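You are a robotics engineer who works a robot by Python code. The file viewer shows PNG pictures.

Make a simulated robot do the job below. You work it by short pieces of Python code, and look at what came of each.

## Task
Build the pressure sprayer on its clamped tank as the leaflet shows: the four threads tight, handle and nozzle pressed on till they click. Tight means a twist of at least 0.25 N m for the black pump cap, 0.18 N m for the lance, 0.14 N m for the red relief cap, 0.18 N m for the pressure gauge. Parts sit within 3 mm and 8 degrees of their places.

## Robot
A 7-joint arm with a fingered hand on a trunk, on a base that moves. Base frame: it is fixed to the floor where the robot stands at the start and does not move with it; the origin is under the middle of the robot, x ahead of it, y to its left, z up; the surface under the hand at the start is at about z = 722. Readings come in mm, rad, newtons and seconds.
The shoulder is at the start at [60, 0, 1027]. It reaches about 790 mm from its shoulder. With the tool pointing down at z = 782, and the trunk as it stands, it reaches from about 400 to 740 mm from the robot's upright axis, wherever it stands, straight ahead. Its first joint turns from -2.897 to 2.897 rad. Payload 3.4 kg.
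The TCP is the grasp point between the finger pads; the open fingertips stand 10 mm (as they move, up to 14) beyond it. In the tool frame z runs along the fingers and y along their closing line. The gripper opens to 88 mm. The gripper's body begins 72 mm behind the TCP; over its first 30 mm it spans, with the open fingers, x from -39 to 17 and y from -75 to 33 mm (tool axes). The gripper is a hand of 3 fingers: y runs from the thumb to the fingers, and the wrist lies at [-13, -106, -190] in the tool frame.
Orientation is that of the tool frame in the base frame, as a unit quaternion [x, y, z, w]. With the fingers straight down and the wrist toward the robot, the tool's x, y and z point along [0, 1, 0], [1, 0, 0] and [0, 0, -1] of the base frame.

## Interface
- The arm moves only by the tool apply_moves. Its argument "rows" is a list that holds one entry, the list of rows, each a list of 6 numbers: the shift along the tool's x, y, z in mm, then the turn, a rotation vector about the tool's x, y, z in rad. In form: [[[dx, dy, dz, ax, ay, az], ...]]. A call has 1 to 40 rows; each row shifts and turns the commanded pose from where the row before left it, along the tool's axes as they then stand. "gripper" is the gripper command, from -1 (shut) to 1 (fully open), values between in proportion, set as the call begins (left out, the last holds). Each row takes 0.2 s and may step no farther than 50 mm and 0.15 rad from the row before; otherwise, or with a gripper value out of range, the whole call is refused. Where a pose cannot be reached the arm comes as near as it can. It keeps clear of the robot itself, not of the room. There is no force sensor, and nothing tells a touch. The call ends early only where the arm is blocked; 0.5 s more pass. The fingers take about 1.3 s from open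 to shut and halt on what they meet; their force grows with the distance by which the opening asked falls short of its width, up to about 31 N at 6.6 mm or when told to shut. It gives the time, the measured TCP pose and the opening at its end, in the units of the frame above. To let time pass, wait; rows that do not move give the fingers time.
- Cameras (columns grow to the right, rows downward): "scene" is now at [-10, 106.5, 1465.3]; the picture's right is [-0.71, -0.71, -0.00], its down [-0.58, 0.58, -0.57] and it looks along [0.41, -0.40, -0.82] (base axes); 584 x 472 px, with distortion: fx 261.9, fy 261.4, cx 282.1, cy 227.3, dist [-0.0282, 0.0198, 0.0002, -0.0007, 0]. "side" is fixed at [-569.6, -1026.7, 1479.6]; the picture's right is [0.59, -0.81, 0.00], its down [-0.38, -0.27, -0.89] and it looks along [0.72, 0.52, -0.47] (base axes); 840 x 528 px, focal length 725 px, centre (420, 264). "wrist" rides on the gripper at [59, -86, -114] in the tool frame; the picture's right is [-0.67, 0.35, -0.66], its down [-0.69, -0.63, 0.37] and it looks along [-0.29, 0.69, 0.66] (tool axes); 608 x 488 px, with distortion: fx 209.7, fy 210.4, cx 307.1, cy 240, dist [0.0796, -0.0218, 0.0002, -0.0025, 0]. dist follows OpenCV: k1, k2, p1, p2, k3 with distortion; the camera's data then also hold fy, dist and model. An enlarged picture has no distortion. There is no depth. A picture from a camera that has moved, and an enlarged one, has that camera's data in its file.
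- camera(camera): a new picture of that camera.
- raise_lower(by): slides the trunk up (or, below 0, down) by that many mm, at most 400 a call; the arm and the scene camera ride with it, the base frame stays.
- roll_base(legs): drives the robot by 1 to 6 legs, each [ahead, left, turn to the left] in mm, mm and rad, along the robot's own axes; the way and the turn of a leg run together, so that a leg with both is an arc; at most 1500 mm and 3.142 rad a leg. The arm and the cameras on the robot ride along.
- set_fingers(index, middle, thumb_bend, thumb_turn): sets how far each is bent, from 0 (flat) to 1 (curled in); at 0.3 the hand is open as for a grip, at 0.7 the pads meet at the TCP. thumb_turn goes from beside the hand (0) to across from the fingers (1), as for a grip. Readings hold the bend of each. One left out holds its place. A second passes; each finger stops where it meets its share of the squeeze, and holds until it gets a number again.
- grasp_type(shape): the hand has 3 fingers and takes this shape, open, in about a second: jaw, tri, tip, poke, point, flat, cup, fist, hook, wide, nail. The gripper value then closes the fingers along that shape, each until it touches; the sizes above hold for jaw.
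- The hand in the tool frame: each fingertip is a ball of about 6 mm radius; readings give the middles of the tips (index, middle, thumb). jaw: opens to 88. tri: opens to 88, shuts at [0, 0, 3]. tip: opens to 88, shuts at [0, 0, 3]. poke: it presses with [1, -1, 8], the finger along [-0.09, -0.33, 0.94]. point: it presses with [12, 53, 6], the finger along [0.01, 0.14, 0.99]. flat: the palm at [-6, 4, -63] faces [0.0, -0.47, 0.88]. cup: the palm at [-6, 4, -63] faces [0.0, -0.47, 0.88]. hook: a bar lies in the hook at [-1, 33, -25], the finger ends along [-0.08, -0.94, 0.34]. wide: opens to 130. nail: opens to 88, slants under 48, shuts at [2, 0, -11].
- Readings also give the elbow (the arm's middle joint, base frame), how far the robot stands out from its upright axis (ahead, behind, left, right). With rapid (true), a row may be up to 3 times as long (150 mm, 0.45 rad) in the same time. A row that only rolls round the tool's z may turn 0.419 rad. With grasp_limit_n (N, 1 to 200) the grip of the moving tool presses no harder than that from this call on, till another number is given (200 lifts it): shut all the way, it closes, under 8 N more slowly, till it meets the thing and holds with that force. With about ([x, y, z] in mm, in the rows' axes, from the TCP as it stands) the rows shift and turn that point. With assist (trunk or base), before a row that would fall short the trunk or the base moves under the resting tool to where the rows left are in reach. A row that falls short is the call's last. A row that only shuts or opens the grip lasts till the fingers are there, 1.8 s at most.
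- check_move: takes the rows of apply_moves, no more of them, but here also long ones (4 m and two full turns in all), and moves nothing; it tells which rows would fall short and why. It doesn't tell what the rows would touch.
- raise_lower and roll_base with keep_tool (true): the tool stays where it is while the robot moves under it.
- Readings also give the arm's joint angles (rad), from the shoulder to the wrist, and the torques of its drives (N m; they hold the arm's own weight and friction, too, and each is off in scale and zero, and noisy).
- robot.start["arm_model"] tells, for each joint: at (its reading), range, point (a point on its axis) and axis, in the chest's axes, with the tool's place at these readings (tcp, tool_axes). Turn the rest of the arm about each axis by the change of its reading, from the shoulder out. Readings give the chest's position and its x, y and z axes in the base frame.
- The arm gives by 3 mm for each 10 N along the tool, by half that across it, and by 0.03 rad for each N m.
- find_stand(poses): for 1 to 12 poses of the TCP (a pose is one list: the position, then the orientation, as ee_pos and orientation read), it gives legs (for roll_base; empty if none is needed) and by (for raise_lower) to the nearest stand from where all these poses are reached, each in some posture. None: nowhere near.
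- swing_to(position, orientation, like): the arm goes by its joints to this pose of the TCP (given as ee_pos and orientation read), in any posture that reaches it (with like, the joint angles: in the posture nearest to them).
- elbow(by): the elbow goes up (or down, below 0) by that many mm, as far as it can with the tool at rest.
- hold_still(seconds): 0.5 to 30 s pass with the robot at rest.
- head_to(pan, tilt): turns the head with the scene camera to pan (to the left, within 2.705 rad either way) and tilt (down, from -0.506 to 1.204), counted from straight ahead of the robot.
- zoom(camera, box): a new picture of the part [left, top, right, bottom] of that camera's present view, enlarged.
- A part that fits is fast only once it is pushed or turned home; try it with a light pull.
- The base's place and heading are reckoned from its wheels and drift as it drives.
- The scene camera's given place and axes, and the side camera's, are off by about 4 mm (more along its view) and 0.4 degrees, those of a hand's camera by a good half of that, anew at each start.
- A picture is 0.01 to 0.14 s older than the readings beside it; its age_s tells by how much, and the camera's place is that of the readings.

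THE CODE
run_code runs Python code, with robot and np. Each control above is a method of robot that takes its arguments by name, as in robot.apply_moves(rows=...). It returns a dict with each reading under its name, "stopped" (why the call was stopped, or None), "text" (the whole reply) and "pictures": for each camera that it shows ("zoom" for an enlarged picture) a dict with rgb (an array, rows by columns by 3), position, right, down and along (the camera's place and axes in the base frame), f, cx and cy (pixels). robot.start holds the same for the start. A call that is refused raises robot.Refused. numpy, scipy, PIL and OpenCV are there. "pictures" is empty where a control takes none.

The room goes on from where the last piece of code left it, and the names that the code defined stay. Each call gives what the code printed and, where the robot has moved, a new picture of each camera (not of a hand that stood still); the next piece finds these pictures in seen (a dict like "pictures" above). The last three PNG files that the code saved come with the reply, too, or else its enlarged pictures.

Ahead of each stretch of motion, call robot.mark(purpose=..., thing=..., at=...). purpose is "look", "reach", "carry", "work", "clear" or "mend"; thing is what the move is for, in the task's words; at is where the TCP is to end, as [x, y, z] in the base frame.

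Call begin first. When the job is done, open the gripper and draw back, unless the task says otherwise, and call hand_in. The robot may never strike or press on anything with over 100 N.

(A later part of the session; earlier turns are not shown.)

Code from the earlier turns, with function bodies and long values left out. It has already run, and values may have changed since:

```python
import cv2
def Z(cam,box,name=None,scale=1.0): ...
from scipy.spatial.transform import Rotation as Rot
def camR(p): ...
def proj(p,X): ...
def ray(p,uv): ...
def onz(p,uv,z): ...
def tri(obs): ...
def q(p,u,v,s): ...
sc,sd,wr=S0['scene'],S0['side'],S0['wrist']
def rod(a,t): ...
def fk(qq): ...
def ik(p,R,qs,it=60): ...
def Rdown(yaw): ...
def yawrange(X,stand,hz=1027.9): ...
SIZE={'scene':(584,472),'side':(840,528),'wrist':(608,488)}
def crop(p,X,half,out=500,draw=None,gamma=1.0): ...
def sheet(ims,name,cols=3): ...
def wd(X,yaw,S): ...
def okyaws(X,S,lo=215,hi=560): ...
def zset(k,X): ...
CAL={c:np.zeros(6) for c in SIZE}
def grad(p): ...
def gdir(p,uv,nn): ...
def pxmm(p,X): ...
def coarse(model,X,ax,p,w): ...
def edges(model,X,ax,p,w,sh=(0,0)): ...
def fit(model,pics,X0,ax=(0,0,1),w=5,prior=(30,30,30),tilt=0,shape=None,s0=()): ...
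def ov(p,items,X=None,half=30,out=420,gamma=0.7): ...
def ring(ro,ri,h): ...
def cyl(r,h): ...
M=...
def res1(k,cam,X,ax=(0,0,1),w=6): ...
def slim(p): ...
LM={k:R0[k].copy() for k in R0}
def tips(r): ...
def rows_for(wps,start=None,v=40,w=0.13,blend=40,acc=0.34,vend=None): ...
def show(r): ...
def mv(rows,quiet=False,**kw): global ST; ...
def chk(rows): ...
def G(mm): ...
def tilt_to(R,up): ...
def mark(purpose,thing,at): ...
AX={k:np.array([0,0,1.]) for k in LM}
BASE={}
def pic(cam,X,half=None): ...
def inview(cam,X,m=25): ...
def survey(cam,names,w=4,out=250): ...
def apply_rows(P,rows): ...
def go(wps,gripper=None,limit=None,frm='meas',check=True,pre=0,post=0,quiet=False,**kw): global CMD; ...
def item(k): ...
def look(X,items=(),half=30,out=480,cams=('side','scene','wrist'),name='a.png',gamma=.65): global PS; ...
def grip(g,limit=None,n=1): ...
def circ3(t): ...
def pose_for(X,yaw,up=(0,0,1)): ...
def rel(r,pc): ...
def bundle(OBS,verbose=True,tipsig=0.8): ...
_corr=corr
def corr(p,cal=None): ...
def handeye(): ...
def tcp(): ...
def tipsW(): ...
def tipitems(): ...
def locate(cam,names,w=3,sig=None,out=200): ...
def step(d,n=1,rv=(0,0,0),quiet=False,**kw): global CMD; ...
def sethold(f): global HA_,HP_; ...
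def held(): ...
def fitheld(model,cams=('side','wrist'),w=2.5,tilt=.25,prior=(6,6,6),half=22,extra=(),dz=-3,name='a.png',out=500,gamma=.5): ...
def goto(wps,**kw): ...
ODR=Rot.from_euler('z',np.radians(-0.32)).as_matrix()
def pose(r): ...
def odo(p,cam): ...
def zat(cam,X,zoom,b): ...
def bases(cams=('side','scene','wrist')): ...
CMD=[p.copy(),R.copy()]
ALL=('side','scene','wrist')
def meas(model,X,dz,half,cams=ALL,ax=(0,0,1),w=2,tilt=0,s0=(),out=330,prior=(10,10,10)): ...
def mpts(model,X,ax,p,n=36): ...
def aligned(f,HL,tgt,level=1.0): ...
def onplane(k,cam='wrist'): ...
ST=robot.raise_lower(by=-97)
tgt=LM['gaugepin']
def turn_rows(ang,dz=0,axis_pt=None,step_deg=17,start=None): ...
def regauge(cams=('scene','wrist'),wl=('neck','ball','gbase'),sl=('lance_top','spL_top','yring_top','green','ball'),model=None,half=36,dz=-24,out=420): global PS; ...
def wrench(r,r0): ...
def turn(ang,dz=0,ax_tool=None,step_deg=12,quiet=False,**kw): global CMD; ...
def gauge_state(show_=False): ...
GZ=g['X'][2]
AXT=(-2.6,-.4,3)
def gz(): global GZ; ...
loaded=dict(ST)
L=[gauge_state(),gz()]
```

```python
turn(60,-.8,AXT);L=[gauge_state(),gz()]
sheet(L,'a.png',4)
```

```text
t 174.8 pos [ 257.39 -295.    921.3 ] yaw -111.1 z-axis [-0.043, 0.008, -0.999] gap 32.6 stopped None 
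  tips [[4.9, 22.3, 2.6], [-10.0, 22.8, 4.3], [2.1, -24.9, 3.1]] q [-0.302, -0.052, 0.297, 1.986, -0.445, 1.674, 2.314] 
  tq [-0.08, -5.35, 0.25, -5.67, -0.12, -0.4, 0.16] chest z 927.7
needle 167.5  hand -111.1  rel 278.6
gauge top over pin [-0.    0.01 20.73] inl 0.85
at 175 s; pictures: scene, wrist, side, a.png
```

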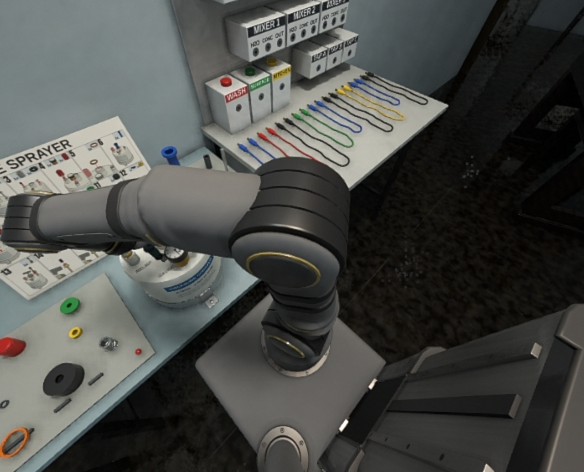

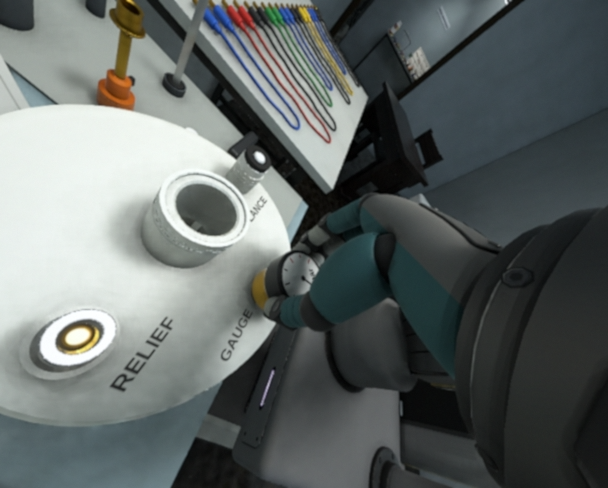

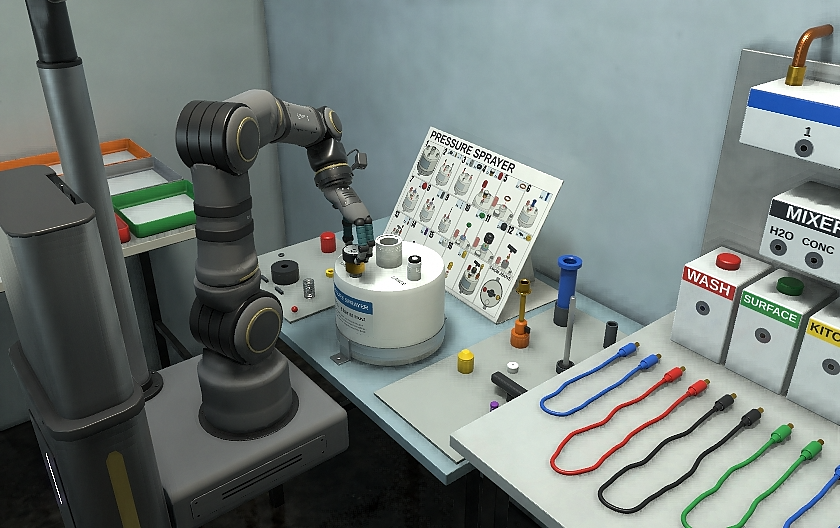

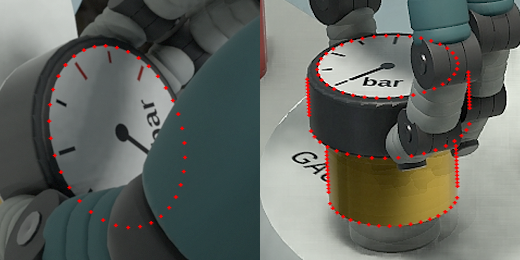

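```python
loaded=dict(ST);grip(G(53));print('load at end of stroke',wrench(loaded,ST))
bases();locate('wrist',['neck','lbase'],w=2.5);p,R=tcp();OFFA=p-CMD[0];print('off at -111',OFFA,'gauge in tool',R.T@(np.r_[tgt[:2],GZ]-p))
OFFB=np.array([1.0,1.6,0.2])
def yaw_of(R):return np.degrees(np.arctan2(R[1,1],R[0,1]))
def off(y):t=np.clip((y+111)/206,0,1);return OFFA*(1-t)+OFFB*t
def stroke(y0,y1,c,dz=0,axt=(-2.3,-.3,0),step_deg=13,quiet=False,**kw):
    """turn the upright hand from yaw y0 to y1 about the upright axis through c (true place of the grip centre)"""
    global CMD
    N=max(2,int(np.ceil(abs(y1-y0)/step_deg))+1);st=np.ones(N);st[0]=st[-1]=.5;s=np.cumsum(st)/st.sum()
    def ideal(t):
        y=y0+(y1-y0)*t;R=Rdown(y);return np.array(c,float)+[0,0,dz*t]-R@axt-off(y),R
    pa,Ra=ideal(0);dp=CMD[0]-pa;dr=Rot.from_matrix(CMD[1]@Ra.T).as_rotvec();rows=[];pp,RR=CMD
    for t in s:
        pn,Rn=ideal(t);k=max(0,1-t*1.5);pn=pn+dp*k;Rn=Rot.from_rotvec(dr*k).as_matrix()@Rn
        rows.append([round(float(x),5) for x in np.r_[RR.T@(pn-pp),Rot.from_matrix(RR.T@Rn).as_rotvec()]]);pp,RR=pn,Rn
    t=robot.check_move(rows=[rows[:40]])['text']
    if not t.startswith('every row is in reach'):print('NOT MOVED',t);raise RuntimeError('reach')
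    mv(rows,quiet=quiet,**kw);CMD=apply_rows(CMD,rows)
c=np.r_[tgt[:2],GZ-5.5]
stroke(yaw_of(CMD[1]),85,c,step_deg=8.4 if False else 20,quiet=True)
bases();locate('wrist',['neck','ball']);p,R=tcp();print('off at 85',p-CMD[0],'gauge in tool',R.T@(np.r_[tgt[:2],GZ]-p))
grip(-1,14);L=[gauge_state()]
stroke(85,5,c,-.45);L+=[gauge_state(),gz()]
sheet(L,'a.png',4)
```

```text
t 176.1 pos [ 258.08 -296.7   921.7 ] yaw -111.2 z-axis [-0.042, 0.014, -0.999] gap 54.9 stopped None 
  tips [[4.4, 33.3, 4.8], [-9.5, 32.4, 4.6], [0.7, -34.5, 3.2]] q [-0.302, -0.049, 0.295, 1.983, -0.442, 1.674, 2.314] 
  tq [0.07, -5.94, -0.07, -4.25, -0.33, 0.31, 0.05] chest z 927.7
load at end of stroke [-4.04 -2.18 -0.41 -0.1  -0.16  0.22]
locate wrist [ 0.42  1.42 -0.08] [ 0.01 -0.1  -0.01] {'neck': 0.44, 'lbase': 0.22}
off at -111 [ 0.39  0.42 -0.74] gauge in tool [-3.92 -0.32 -6.8 ]
locate wrist [ 0.19 -0.35  0.8 ] [-0.   -0.17  0.02] {'neck': 0.08, 'ball': 0.06}
off at 85 [ 0.35  0.97 -1.74] gauge in tool [-2.88  0.36 -7.38]
t 180.3 pos [ 250.19 -294.46  921.3 ] yaw 84.9 z-axis [0.0, 0.004, -1.0] gap 35.6 stopped None 
  tips [[4.6, 23.3, 2.7], [-8.4, 24.1, 2.8], [0.2, -24.9, 1.9]] q [-1.696, -1.194, -1.086, 2.136, -0.475, 1.337, -0.923] 
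  tq [0.64, 5.53, 4.98, -2.96, 0.15, -0.18, 0.03] chest z 927.7
needle 167.0  hand 84.9  rel 82.1
t 182.5 pos [ 254.61 -290.78  920.6 ] yaw 5.0 z-axis [0.0, -0.003, -1.0] gap 33.6 stopped None 
  tips [[6.8, 22.1, 3.1], [-9.8, 22.7, 4.4], [0.2, -24.9, 1.9]] q [-0.867, -0.829, -0.426, 2.519, -0.538, 0.798, 0.374] 
  tq [1.69, 1.17, 1.37, -5.89, -0.74, -0.2, -0.02] chest z 927.8
needle 88.5  hand 5.0  rel 83.5
gauge top over pin [-0.   -0.01 20.31] inl 0.91
at 183 s; pictures: scene, wrist, side, a.png
```

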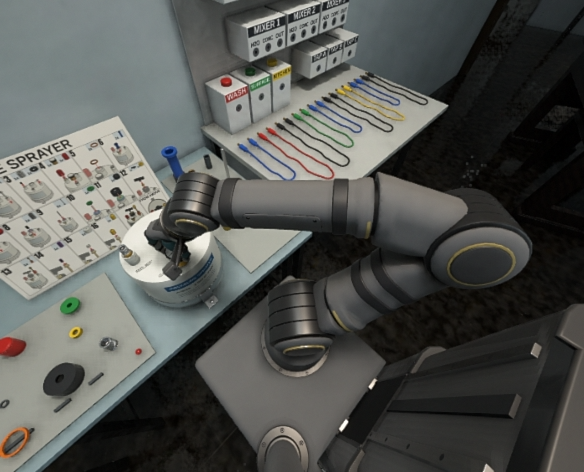

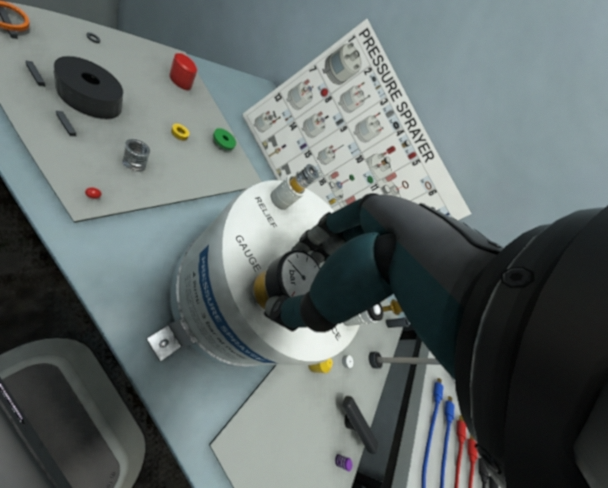

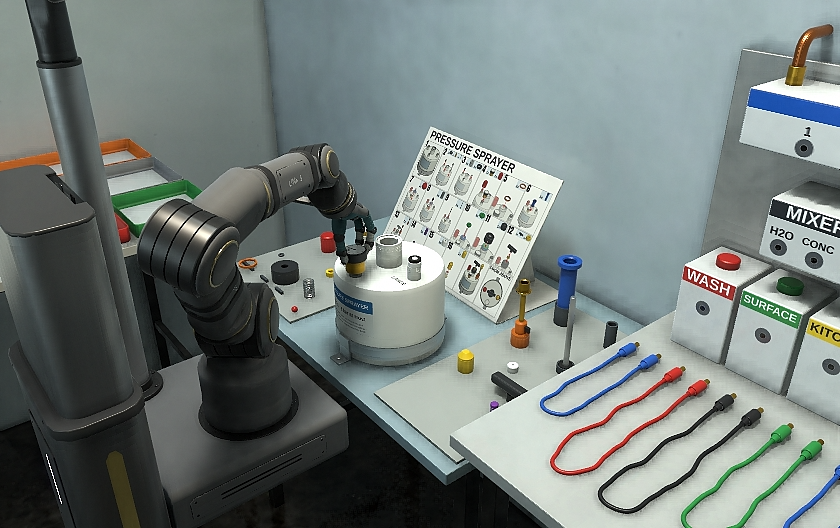

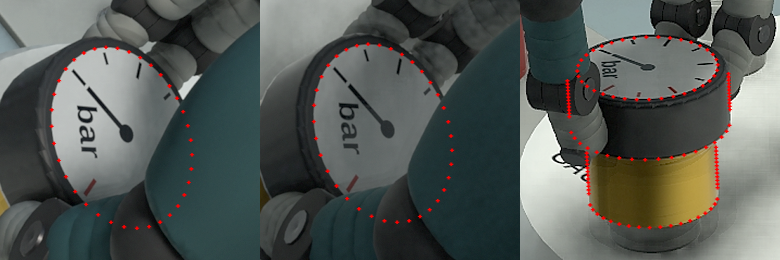

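```python
c=np.r_[tgt[:2],GZ-5.5]
stroke(5,-55,c,-.33);L=[gauge_state(),gz()]
sheet(L,'a.png',4)
```

```text
t 184.3 pos [ 256.9  -292.59  921.5 ] yaw -55.0 z-axis [0.005, 0.004, -1.0] gap 33.2 stopped None 
  tips [[6.8, 22.1, 3.1], [-9.3, 24.3, 3.6], [0.2, -24.9, 1.9]] q [-0.478, -0.478, 0.166, 2.365, -0.606, 1.148, 1.557] 
  tq [0.78, -1.98, -0.16, -4.81, -0.38, 0.87, 0.01] chest z 929.4
needle 30.5  hand -55.0  rel 85.5
gauge top over pin [-0.01  0.01 19.97] inl 0.85
at 184 s; pictures: scene, wrist, side, a.png
```

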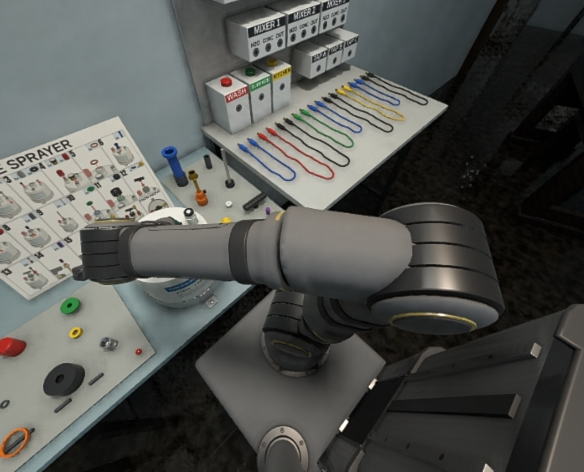

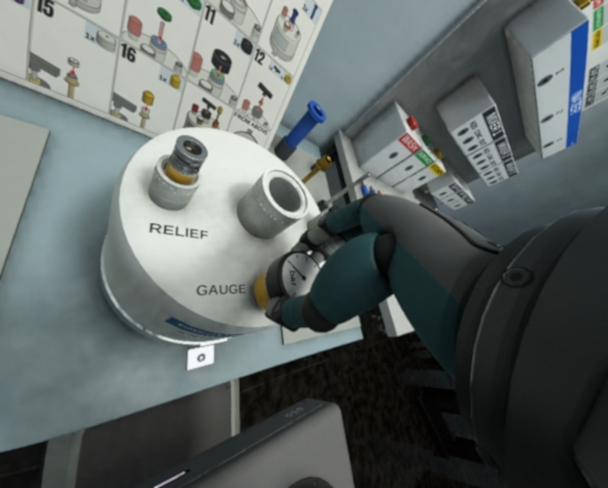

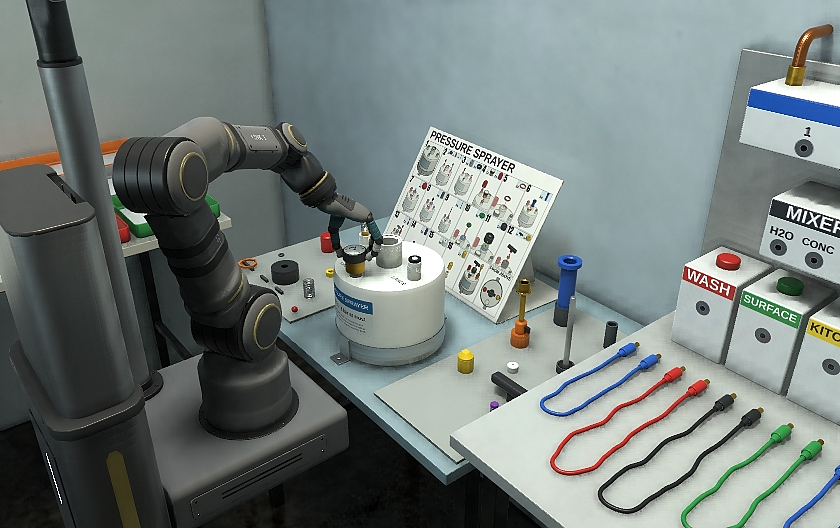

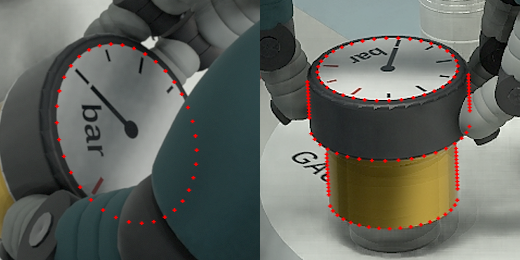

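```python
bases();locate('scene',['lance_top','spL_top','yring_top','green','ball'])
cs=[tri([(corr(dict(sc,cam='scene'),CAL['scene']),a),(corr(dict(sd,cam='side'),CAL['side']),b)])[0] for a,b in[((155,130),(431,126)),((280,98),(563,181))]]
BL=onz(_corr(dict(sc,cam='scene'),CAL['scene']),(192,217),724);BR=onz(_corr(dict(sd,cam='side'),CAL['side']),(496,323),724)
TL,TR=cs;ex=(TR-TL)/np.linalg.norm(TR-TL);ey=(BL+BR-TL-TR)/2;HH=np.linalg.norm(ey);ey/=HH;WW=np.linalg.norm(TR-TL);print(WW,HH)
def panel(cam,col,row,s=6):
    w,h=WW/6.2,(HH-40)/3;o=TL+ex*(6+col*w)+ey*(34+row*h);p=pic(cam,o+ex*w/2+ey*h/2,62)
    u,v=np.meshgrid(np.arange(int(w*s))/s,np.arange(int(h*s))/s);uv=proj(p,(o+u[...,None]*ex+v[...,None]*ey).reshape(-1,3)).reshape(*u.shape,2).astype(np.float32)
    return cv2.remap(p['rgb'],uv[...,0],uv[...,1],cv2.INTER_CUBIC)
sheet([panel('side',4,0),panel('side',0,1),panel('side',4,1),panel('side',5,1),panel('side',4,2),panel('side',5,2)],'a.png',3)
```

```text
locate scene [0.45 0.13 0.37] [-0.    0.03  0.03] {'lance_top': 0.04, 'spL_top': 0.07, 'yring_top': 0.01, 'green': 0.09, 'ball': 0.15}
418.6075738557209 300.111761871762
at 184 s; pictures: a.png
```

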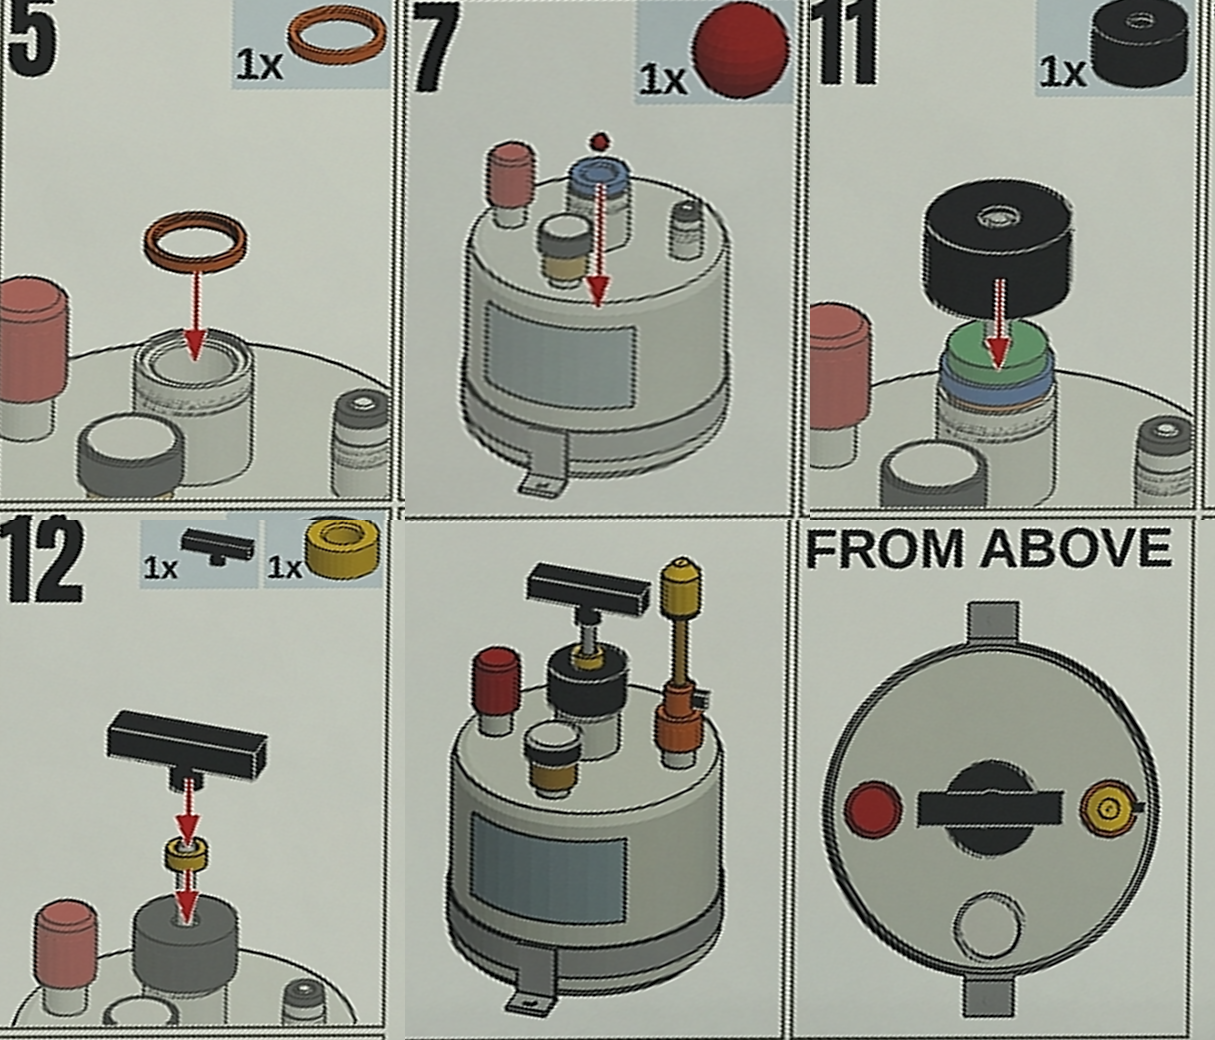

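```python
c=np.r_[tgt[:2],GZ-5.5]
stroke(-55,-115,c,-.33);L=[gauge_state(),gz()]
sheet(L,'a.png',4)
```

```text
t 186.0 pos [ 257.08 -296.89  920.8 ] yaw -114.9 z-axis [0.002, -0.002, -1.0] gap 33.2 stopped None 
  tips [[6.8, 22.1, 3.1], [-9.3, 24.3, 3.6], [0.2, -24.9, 1.9]] q [-0.298, -0.056, 0.304, 1.995, -0.435, 1.672, 2.402] 
  tq [-0.89, -6.68, 1.16, -4.5, 0.36, 1.17, -0.03] chest z 929.4
needle 330.0  hand -114.9  rel 84.9
gauge top over pin [-0.   -0.   19.63] inl 0.80
at 186 s; pictures: scene, wrist, side, a.png
```

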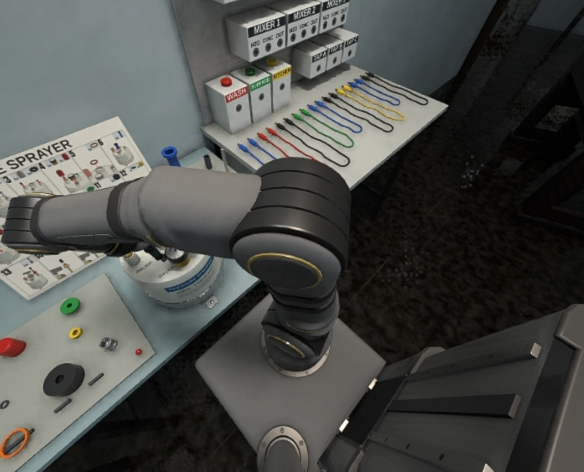

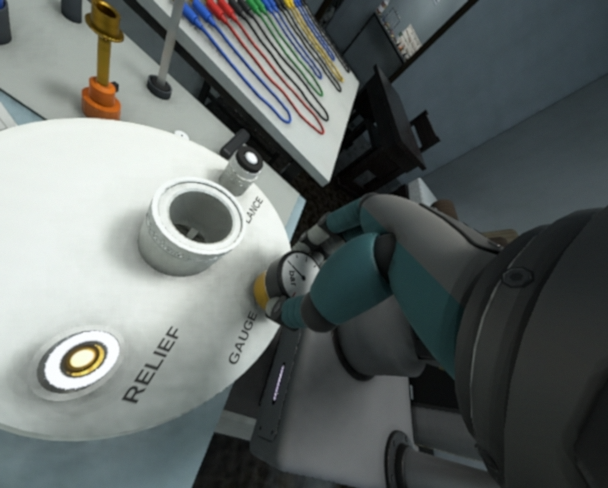

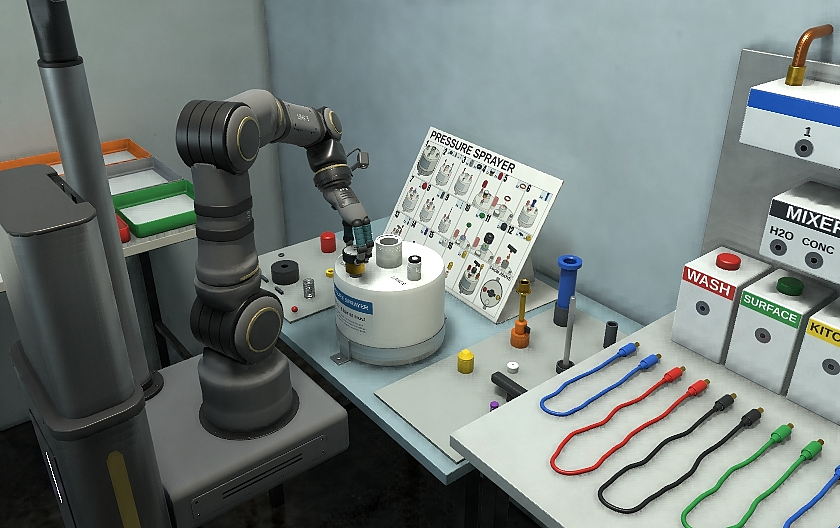

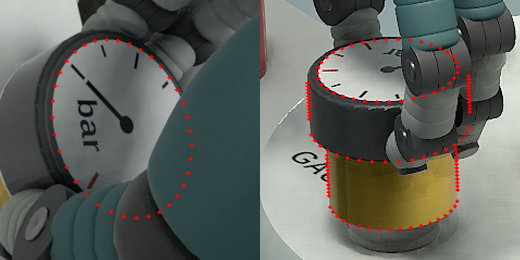

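```python
loaded=dict(ST);grip(G(53));print('load at end of stroke',wrench(loaded,ST))
OFFA=OFFB=np.array([.4,.7,-1.0])
c=np.r_[tgt[:2],GZ-5.5]
stroke(-115,85,c,step_deg=21,quiet=True)
bases();locate('wrist',['neck','ball']);p,R=tcp();e=R.T@(np.r_[tgt[:2],GZ]-p);print('off at 85',p-CMD[0],'gauge in tool',e)
grip(-1,14);L=[gauge_state()];AXT=(e[0],e[1],0)
turn(85,-.47,AXT);L+=[gauge_state(),gz()]
sheet(L,'a.png',4)
```

```text
t 187.1 pos [ 256.49 -295.49  921.9 ] yaw -114.9 z-axis [0.002, -0.002, -1.0] gap 53.5 stopped None 
  tips [[4.3, 33.2, 3.5], [-9.3, 31.8, 4.1], [0.2, -32.3, 3.2]] q [-0.3, -0.058, 0.304, 1.993, -0.433, 1.674, 2.402] 
  tq [0.25, -4.99, -0.19, -4.19, -0.35, 0.26, 0.06] chest z 929.5
load at end of stroke [ 4.68 -4.17 -4.91  0.06  0.09 -0.  ]
locate wrist [ 1.08 -0.31  0.65] [ 0.03 -0.13  0.07] {'neck': 0.12, 'ball': 0.07}
off at 85 [-0.1   1.55 -1.29] gauge in tool [-2.9  -1.11 -5.78]
t 191.3 pos [ 249.7  -293.55  921.2 ] yaw 85.1 z-axis [0.002, -0.004, -1.0] gap 35.2 stopped None 
  tips [[5.3, 21.7, 3.3], [-10.0, 22.3, 3.5], [0.6, -25.4, 3.5]] q [-1.71, -1.204, -1.082, 2.138, -0.492, 1.34, -0.911] 
  tq [0.3, 5.74, 5.12, -2.89, 0.35, -0.24, 0.05] chest z 929.0
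needle 329.5  hand 85.1  rel 244.4
t 193.7 pos [ 255.91 -290.89  920.6 ] yaw -0.2 z-axis [-0.001, -0.001, -1.0] gap 33.3 stopped None 
  tips [[5.3, 21.7, 3.3], [-9.1, 21.9, 2.5], [0.6, -25.4, 3.5]] q [-0.848, -0.805, -0.38, 2.52, -0.581, 0.808, 0.511] 
  tq [0.9, 1.52, 1.49, -4.9, -0.26, -0.11, 0.07] chest z 928.9
needle 246.0  hand -0.2  rel 246.2
gauge top over pin [ 0.01 -0.03 19.21] inl 0.82
at 194 s; pictures: scene, wrist, side, a.png
```

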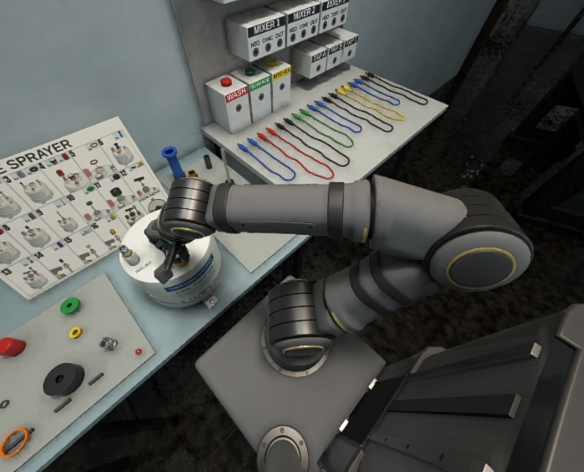

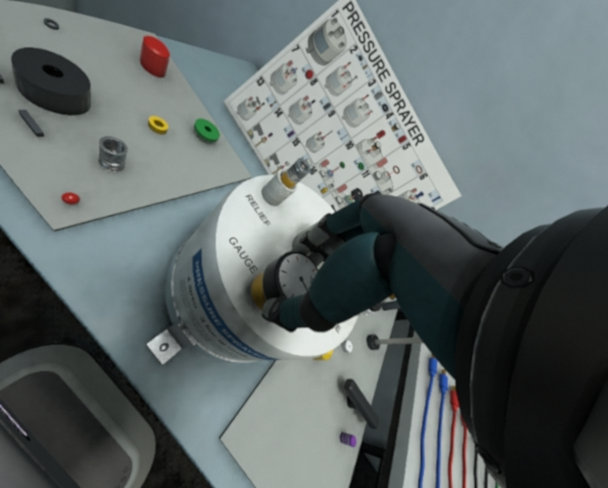

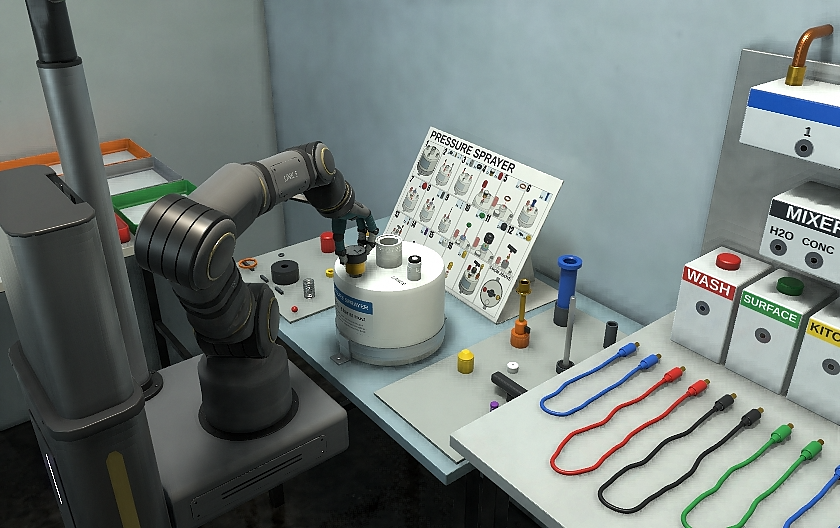

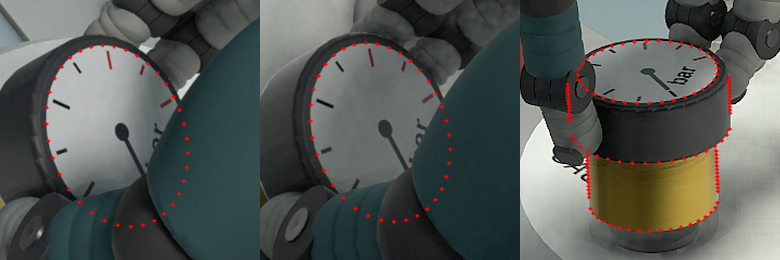

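```python
turn(60,-.33,AXT);L=[gauge_state(),gz()]
sheet(L,'a.png',4)
```

```text
t 195.5 pos [ 258.5 -293.4  919. ] yaw -59.9 z-axis [0.001, -0.002, -1.0] gap 34.2 stopped None 
  tips [[5.7, 21.3, 2.5], [-9.0, 23.1, 2.7], [-1.3, -26.0, 1.3]] q [-0.461, -0.436, 0.187, 2.334, -0.606, 1.197, 1.632] 
  tq [0.41, -2.38, -0.45, -5.1, -0.59, 0.42, 0.13] chest z 928.8
needle 189.5  hand -59.9  rel 249.4
gauge top over pin [-0.    0.01 18.89] inl 0.89
at 196 s; pictures: scene, wrist, side, a.png
```

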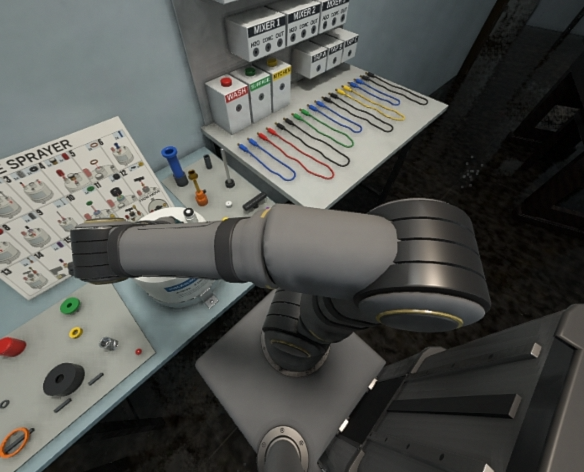

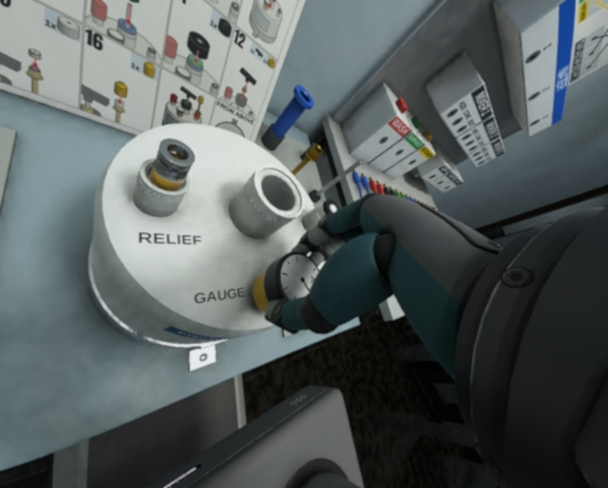

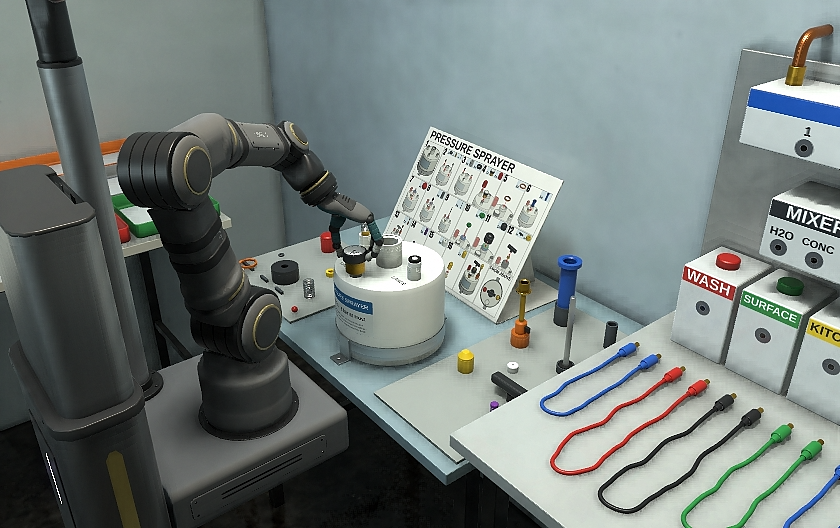

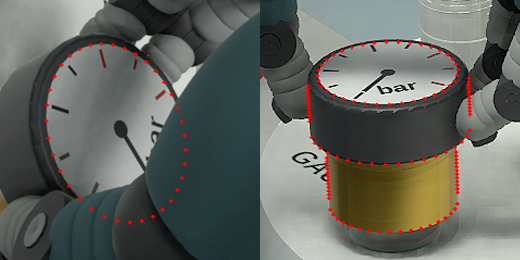

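```python
turn(25,-.05,AXT,step_deg=8);L=[gauge_state(),gz()]
sheet(L,'a.png',4)
```

```text
t 197.0 pos [ 258.18 -296.4   920.9 ] yaw -84.2 z-axis [0.004, -0.004, -1.0] gap 33.3 stopped None 
  tips [[6.6, 19.4, 2.5], [-9.0, 23.1, 2.7], [-3.1, -25.5, 1.6]] q [-0.377, -0.257, 0.278, 2.183, -0.56, 1.424, 1.991] 
  tq [0.99, -3.73, -0.48, -4.42, -0.12, 1.14, 0.27] chest z 928.6
needle 172.5  hand -84.2  rel 256.7
gauge top over pin [ 0.02 -0.02 18.81] inl 0.86
at 197 s; pictures: scene, wrist, side, a.png
```

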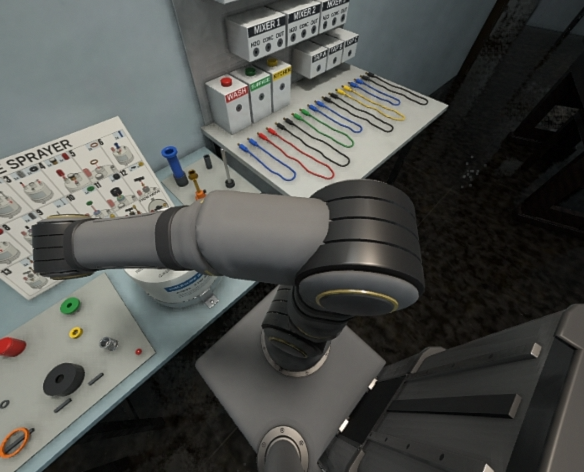

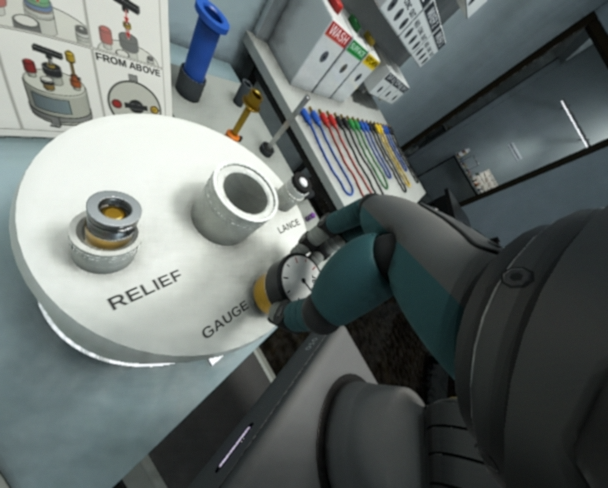

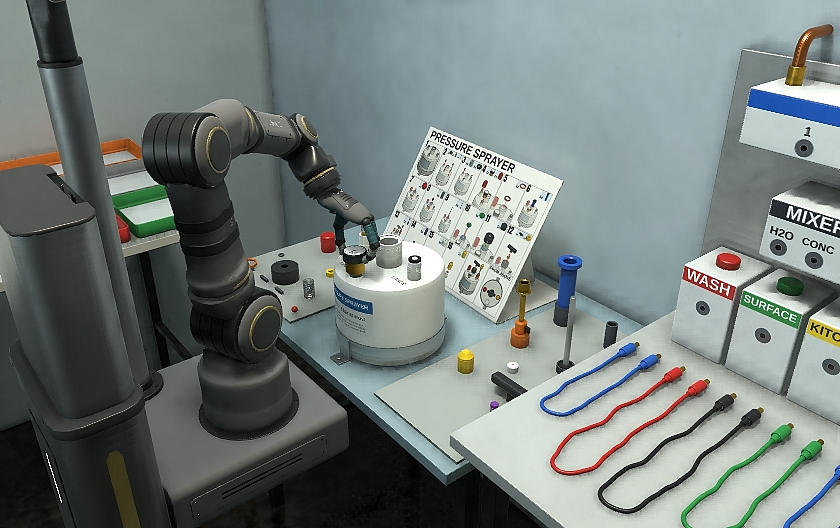

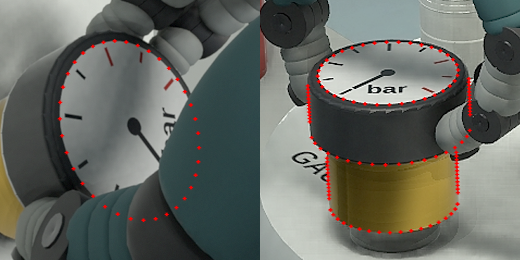

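```python
turn(8,0,AXT,step_deg=5);L=[gauge_state()]
mark('clear','pressure gauge',CMD[0]+[0,0,50])
loaded=dict(ST);grip(G(54));print('load before release',wrench(loaded,ST))
L+=[gauge_state(),gz()]
sheet(L,'a.png',4)
```

```text
t 198.2 pos [ 259.99 -295.11  921.1 ] yaw -92.4 z-axis [0.004, -0.002, -1.0] gap 31.4 stopped None 
  tips [[6.5, 18.9, 3.1], [-9.0, 23.1, 2.7], [3.9, -23.9, 3.0]] q [-0.354, -0.194, 0.286, 2.128, -0.534, 1.496, 2.101] 
  tq [0.47, -4.4, -0.44, -3.36, 0.22, 1.82, 0.17] chest z 928.6
needle 131.5  hand -92.4  rel 223.9
t 199.4 pos [ 257.99 -295.9   921.  ] yaw -93.0 z-axis [0.004, -0.002, -1.0] gap 56.4 stopped None 
  tips [[4.7, 32.9, 3.6], [-9.5, 32.9, 3.2], [0.4, -34.1, 3.2]] q [-0.354, -0.195, 0.288, 2.128, -0.531, 1.501, 2.108] 
  tq [0.09, -4.15, -0.26, -4.62, -0.41, 0.21, 0.06] chest z 928.7
load before release [ 6.78 -0.08 -1.76  0.04 -0.03  0.39]
needle 173.0  hand -93.0  rel 266.0
gauge top over pin [ 0.01 -0.01 18.91] inl 0.91
at 199 s; pictures: scene, wrist, side, a.png
```

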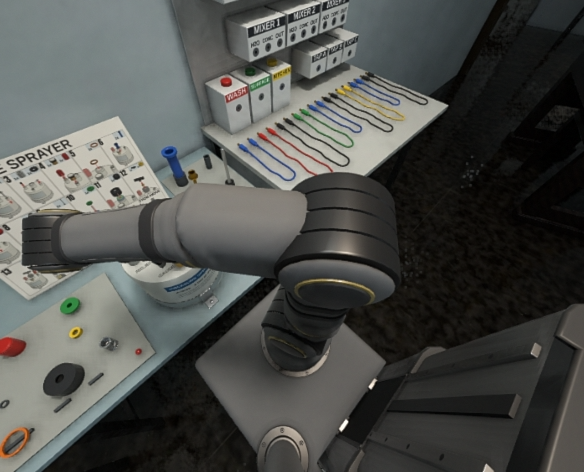

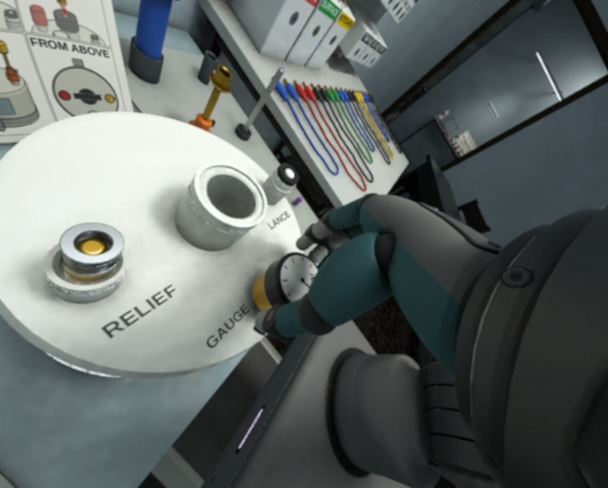

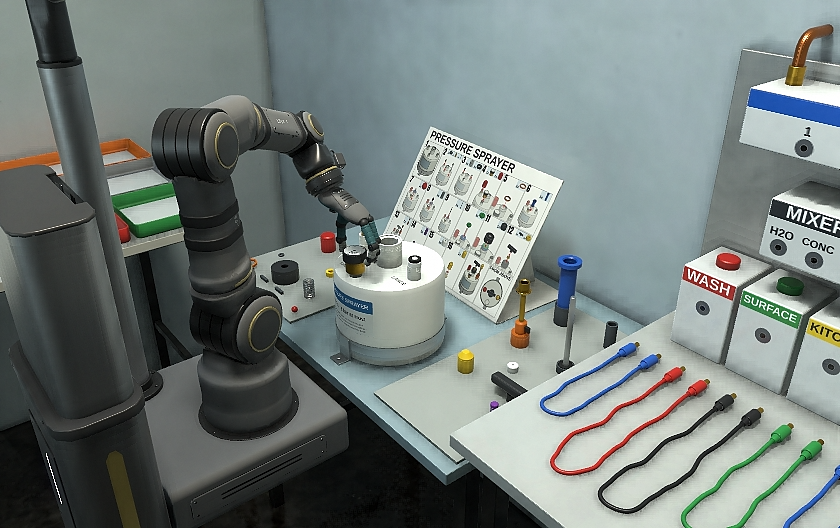

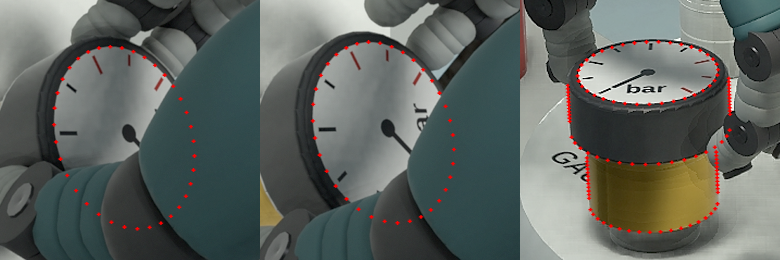

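```python
def wrench(r,r0,pt=(0,0,0),txy=.05,sd=False):
    """change of force and torque from the surroundings (base axes), about the tool point pt"""
    pp,RR,P_,A_=fk(r['joint angles']);pp=pp+RR@np.array(pt,float);Rc=ODR@np.array(ST['chest axes']).T
    J=np.vstack([np.cross(A_,(pp-P_)/1000).T,A_.T]);dt=np.array(r['joint torques'])-r0['joint torques']
    s=np.array([.3,.45,.3,.25,.08,.09,.042]);pr=np.array([8,8,10,txy,txy,1])
    A=np.vstack([-J.T/s[:,None],np.diag(1/pr)]);w=np.linalg.lstsq(A,np.r_[dt/s,np.zeros(6)],rcond=None)[0]
    if sd:print('sd',np.sqrt(np.diag(np.linalg.inv(A.T@A))))
    return np.r_[Rc@w[:3],Rc@w[3:]].round(2)
def RD(q_,t):return {'joint angles':q_,'joint torques':t}
pt=(-2.8,-.8,3)
print('end1',wrench(RD([-0.311,-0.122,0.309,2.046,-0.494,1.599,2.161],[1.13,-3.5,-0.73,-3.57,-0.28,0.37,0.09]),RD(0,[0.25,-5.32,-0.37,-4.24,-0.35,0.18,0.04]),pt,sd=True))
print('end2',wrench(RD([-0.272,-0.035,0.312,1.96,-0.422,1.705,2.358],[0.19,-5.23,0.0,-4.37,0.08,0.08,0.09]),RD(0,[0.14,-5.88,-0.04,-4.41,-0.32,0.34,0.05]),pt))
print('end3',wrench(RD([-0.29,0.0,0.281,1.929,-0.389,1.74,2.44],[0.03,-6.24,0.18,-5.58,-0.17,0.23,0.14]),RD(0,[0.12,-6.03,0.0,-4.2,-0.29,0.36,0.07]),pt))
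print('end4',wrench(RD([-0.302,-0.052,0.297,1.986,-0.445,1.674,2.314],[-0.08,-5.35,0.25,-5.67,-0.12,-0.4,0.16]),RD(0,[0.07,-5.94,-0.07,-4.25,-0.33,0.31,0.05]),pt))
print('end5',wrench(RD([-0.298,-0.056,0.304,1.995,-0.435,1.672,2.402],[-0.89,-6.68,1.16,-4.5,0.36,1.17,-0.03]),RD(0,[0.25,-4.99,-0.19,-4.19,-0.35,0.26,0.06]),pt))
print('at -84',wrench(RD([-0.377,-0.257,0.278,2.183,-0.56,1.424,1.991],[0.99,-3.73,-0.48,-4.42,-0.12,1.14,0.27]),RD(0,[0.15,-3.7,-0.2,-4.65,-0.38,0.15,0.065]),pt))
print('at -92',wrench(loaded,ST,pt))
```

```text
sd [0.44 0.47 0.71 0.05 0.05 0.05]
end1 [ 0.62  1.57  2.63 -0.   -0.02  0.1 ]
end2 [-0.47 -1.19  1.79 -0.02 -0.01  0.11]
end3 [-1.57 -1.79 -2.66 -0.02 -0.02  0.12]
end4 [-3.29 -2.37 -0.24 -0.02 -0.02  0.12]
end5 [ 4.17 -4.   -5.07  0.02  0.01  0.06]
at -84 [ 3.41  0.39 -1.87 -0.   -0.01  0.4 ]
at -92 [ 6.8   0.03 -1.83  0.01 -0.    0.39]
at 199 s; pictures: none, as the robot has not moved
```

```python
LM['gauge_in']=np.r_[tgt[:2],GZ];M['gauge_in']=M['gaugefull'];AX['gauge_in']=np.array([0,0,1.])
RC=LM['red_top'];R1=Rdown(30);g=RC+[0,0,-7]-R1@[-2.3,0,0]
mark('reach','red relief cap',g)
pc,Rc=CMD
go([(pc+[0,0,50],Rdown(-88)),((370,-130,975),Rdown(-25)),(g+[-15,-15,95],R1),(g+[0,0,30],R1)],frm='cmd',blend=[28,80,40],gripper=G(47))
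print(ST['elbow'])
bases();M['ballrest']=ring(7,3.5,3)
L=locate('wrist',['red_top','cap_top','yring_top','green'])
p,R=tcp();print(R.T@(RC-p),p-CMD[0]);sheet(L,'a.png',6)
```

```text
t 204.9 pos [521.58  25.23 787.7 ] yaw 29.9 z-axis [0.003, -0.002, -1.0] gap 46.3 stopped None 
  tips [[4.3, 29.6, 2.5], [-10.3, 28.8, 3.3], [-0.4, -30.5, 2.9]] q [-0.517, 0.934, 0.51, 1.1, -0.67, 0.585, 0.368] 
  tq [0.54, -14.69, 2.57, -4.36, 0.02, -0.41, 0.02] chest z 928.7
  rows 21 meas-goal [ 2.03  0.27 -1.03] [-0.12 -0.2  -0.07] meas-cmd [ 2.04  0.26 -1.02] [-0.12 -0.2  -0.07]
[203.0, -227.6, 1063.0]
locate wrist [ 0.56 -0.06 -0.76] [ 0.03 -0.03 -0.01] {'red_top': 0.1, 'cap_top': 0.04}
[-1.23 -1.6  22.89] [ 1.85 -0.08 -0.11]
at 205 s; pictures: scene, wrist, side, a.png
```

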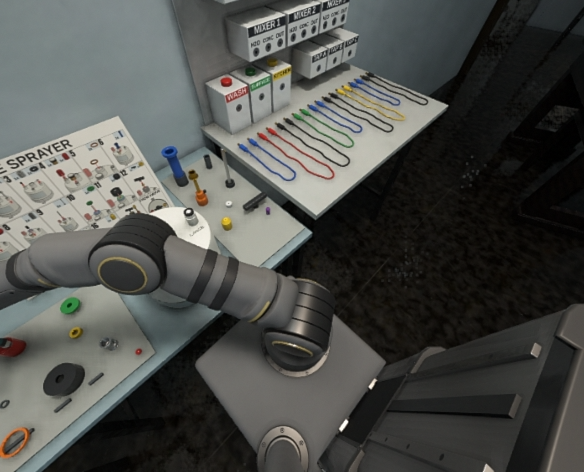

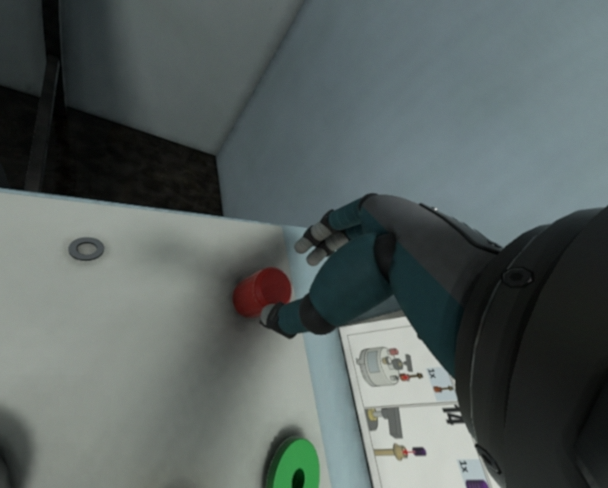

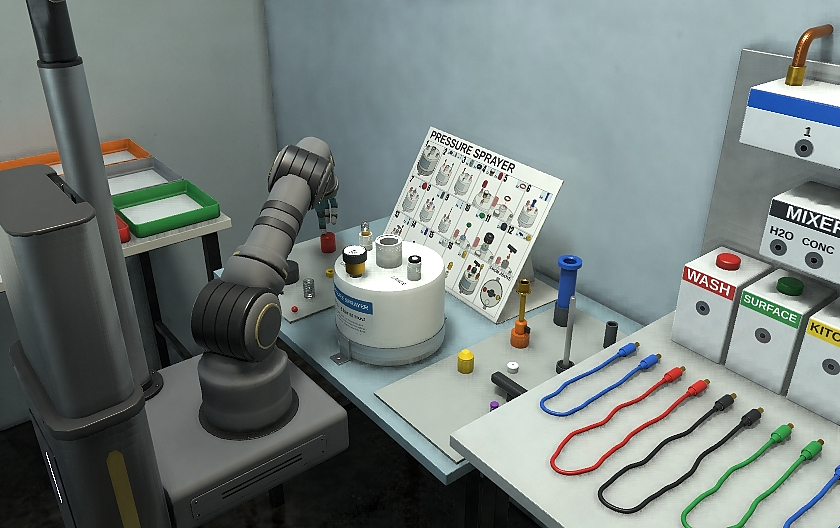

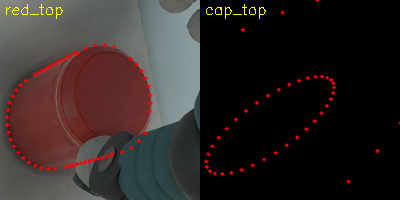

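```python
def inview(cam,X,m=25):
    b=corr(BASE[cam]);uv=proj(b,X)[0];v=X-b['position'];return np.dot(v,b['along'])>.5*np.linalg.norm(v) and m<uv[0]<SIZE[cam][0]-m and m<uv[1]<SIZE[cam][1]-m
bases();locate('wrist',['red_top'])
goto([(g+[0,0,14],R1),(g,R1)],v=11,blend=4,acc=.5,vend=.4)
bases();locate('wrist',['red_top']);p,R=tcp();e=R.T@(RC-p);print(e)
assert np.hypot(e[0]+2.3,e[1])<1.6
grip(-1,14)
HP_=e.copy();HA_=np.array([0,0,-1.]);HL=39.5;tgt=LM['reliefport']
mark('carry','red relief cap',tgt+[0,0,27])
pf,Rf=pose_for(tgt+[0,0,HL+27],108);pc,Rc=CMD
go([(pc+[-5,-5,90],Rdown(35)),((400,-150,1000),Rdown(75)),(pf+[0,0,22],Rf),(pf,Rf)],frm='cmd',blend=[50,60,15],v=38,vend=.2)
print(ST['elbow'])
bases();L=locate('wrist',['neck','ball','gauge_in','spL_top','rbase'])
locate('scene',['lance_top','gauge_in','yring_top','green','ball','disc'])
M['red']=[('c',14,0,'a'),('c',17,-3,(70,110)),('c',17,-3,(-110,-70)),('s',17.2,-10,-36),('c',17,-39.5,'n')]
X,a=held();PS={c:pic(c,X-[0,0,40],50) for c in ALL}
f=fitheld(M['red'],cams=('scene','wrist'),dz=-40,half=48,extra=[item('rbase')],tilt=.1);print('bottom-target',f['X']-f['ax']*HL-tgt)
sheet(L,'b.png',6)
```

```text
locate wrist [0.42 0.13 0.02] [ 0.02 -0.04  0.01] {'red_top': 0.05}
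t 206.1 pos [518.19  25.55 756.4 ] yaw 29.9 z-axis [0.001, -0.003, -1.0] gap 46.3 stopped None 
  tips [[4.3, 29.6, 2.5], [-10.3, 28.8, 3.3], [-0.4, -30.5, 2.9]] q [-0.538, 0.965, 0.466, 1.136, -0.693, 0.513, 0.412] 
  tq [-0.05, -14.02, 1.99, -4.32, -0.05, -0.55, 0.1] chest z 928.7
  rows 4 meas-goal [ 0.99  0.47 -3.07] [-0.16 -0.04 -0.07] meas-cmd [ 0.99  0.47 -3.07] [-0.16 -0.04 -0.07]
locate wrist [ 0.92 -0.58  0.06] [-0.04 -0.05  0.01] {'red_top': 0.07}
[-3.26  0.04 -8.43]
t 207.5 pos [518.18  25.35 756.4 ] yaw 29.9 z-axis [0.001, -0.003, -1.0] gap 26.1 stopped None 
  tips [[4.7, 17.5, 3.2], [-9.5, 19.4, 4.0], [-0.3, -21.5, 1.6]] q [-0.538, 0.965, 0.464, 1.136, -0.691, 0.513, 0.412] 
  tq [0.11, -14.11, 2.21, -4.61, -0.04, -0.49, 0.06] chest z 928.6
t 211.6 pos [ 340.97 -245.16  966.9 ] yaw 108.2 z-axis [0.001, -0.004, -1.0] gap 24.3 stopped None 
  tips [[6.0, 17.4, 3.5], [-8.6, 19.2, 3.1], [1.9, -20.8, 2.4]] q [0.855, 0.771, 1.599, 1.527, -0.133, 1.539, -1.442] 
  tq [0.1, -7.22, 4.39, -3.3, 0.47, -0.04, 0.08] chest z 929.5
  rows 17 meas-goal [ 1.66 -0.03 -1.32] [-0.23 -0.04  0.21] meas-cmd [ 1.66 -0.03 -1.32] [-0.23 -0.04  0.21]
[97.5, -450.3, 1118.1]
locate wrist [ 0.36 -0.64  0.56] [-0.04 -0.12 -0.03] {'neck': 0.11, 'ball': 0.07, 'gauge_in': 0.26, 'spL_top': 0.08, 'rbase': 0.08}
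locate scene [0.29 0.36 0.26] [-0.01  0.02  0.01] {'lance_top': 0.13, 'gauge_in': 0.06, 'yring_top': 0.05, 'green': 0.07, 'ball': 0.16, 'disc': 0.17}
in hand [-3.57 -1.33 -8.35] [-0.005, 0.011, -1.0] inl 0.88
world [ 344.53 -244.2   975.56] [0.0, 0.014, 1.0]
bottom-target [ 2.11 -0.66 25.91]
at 212 s; pictures: scene, wrist, side, a.png, b.png
```

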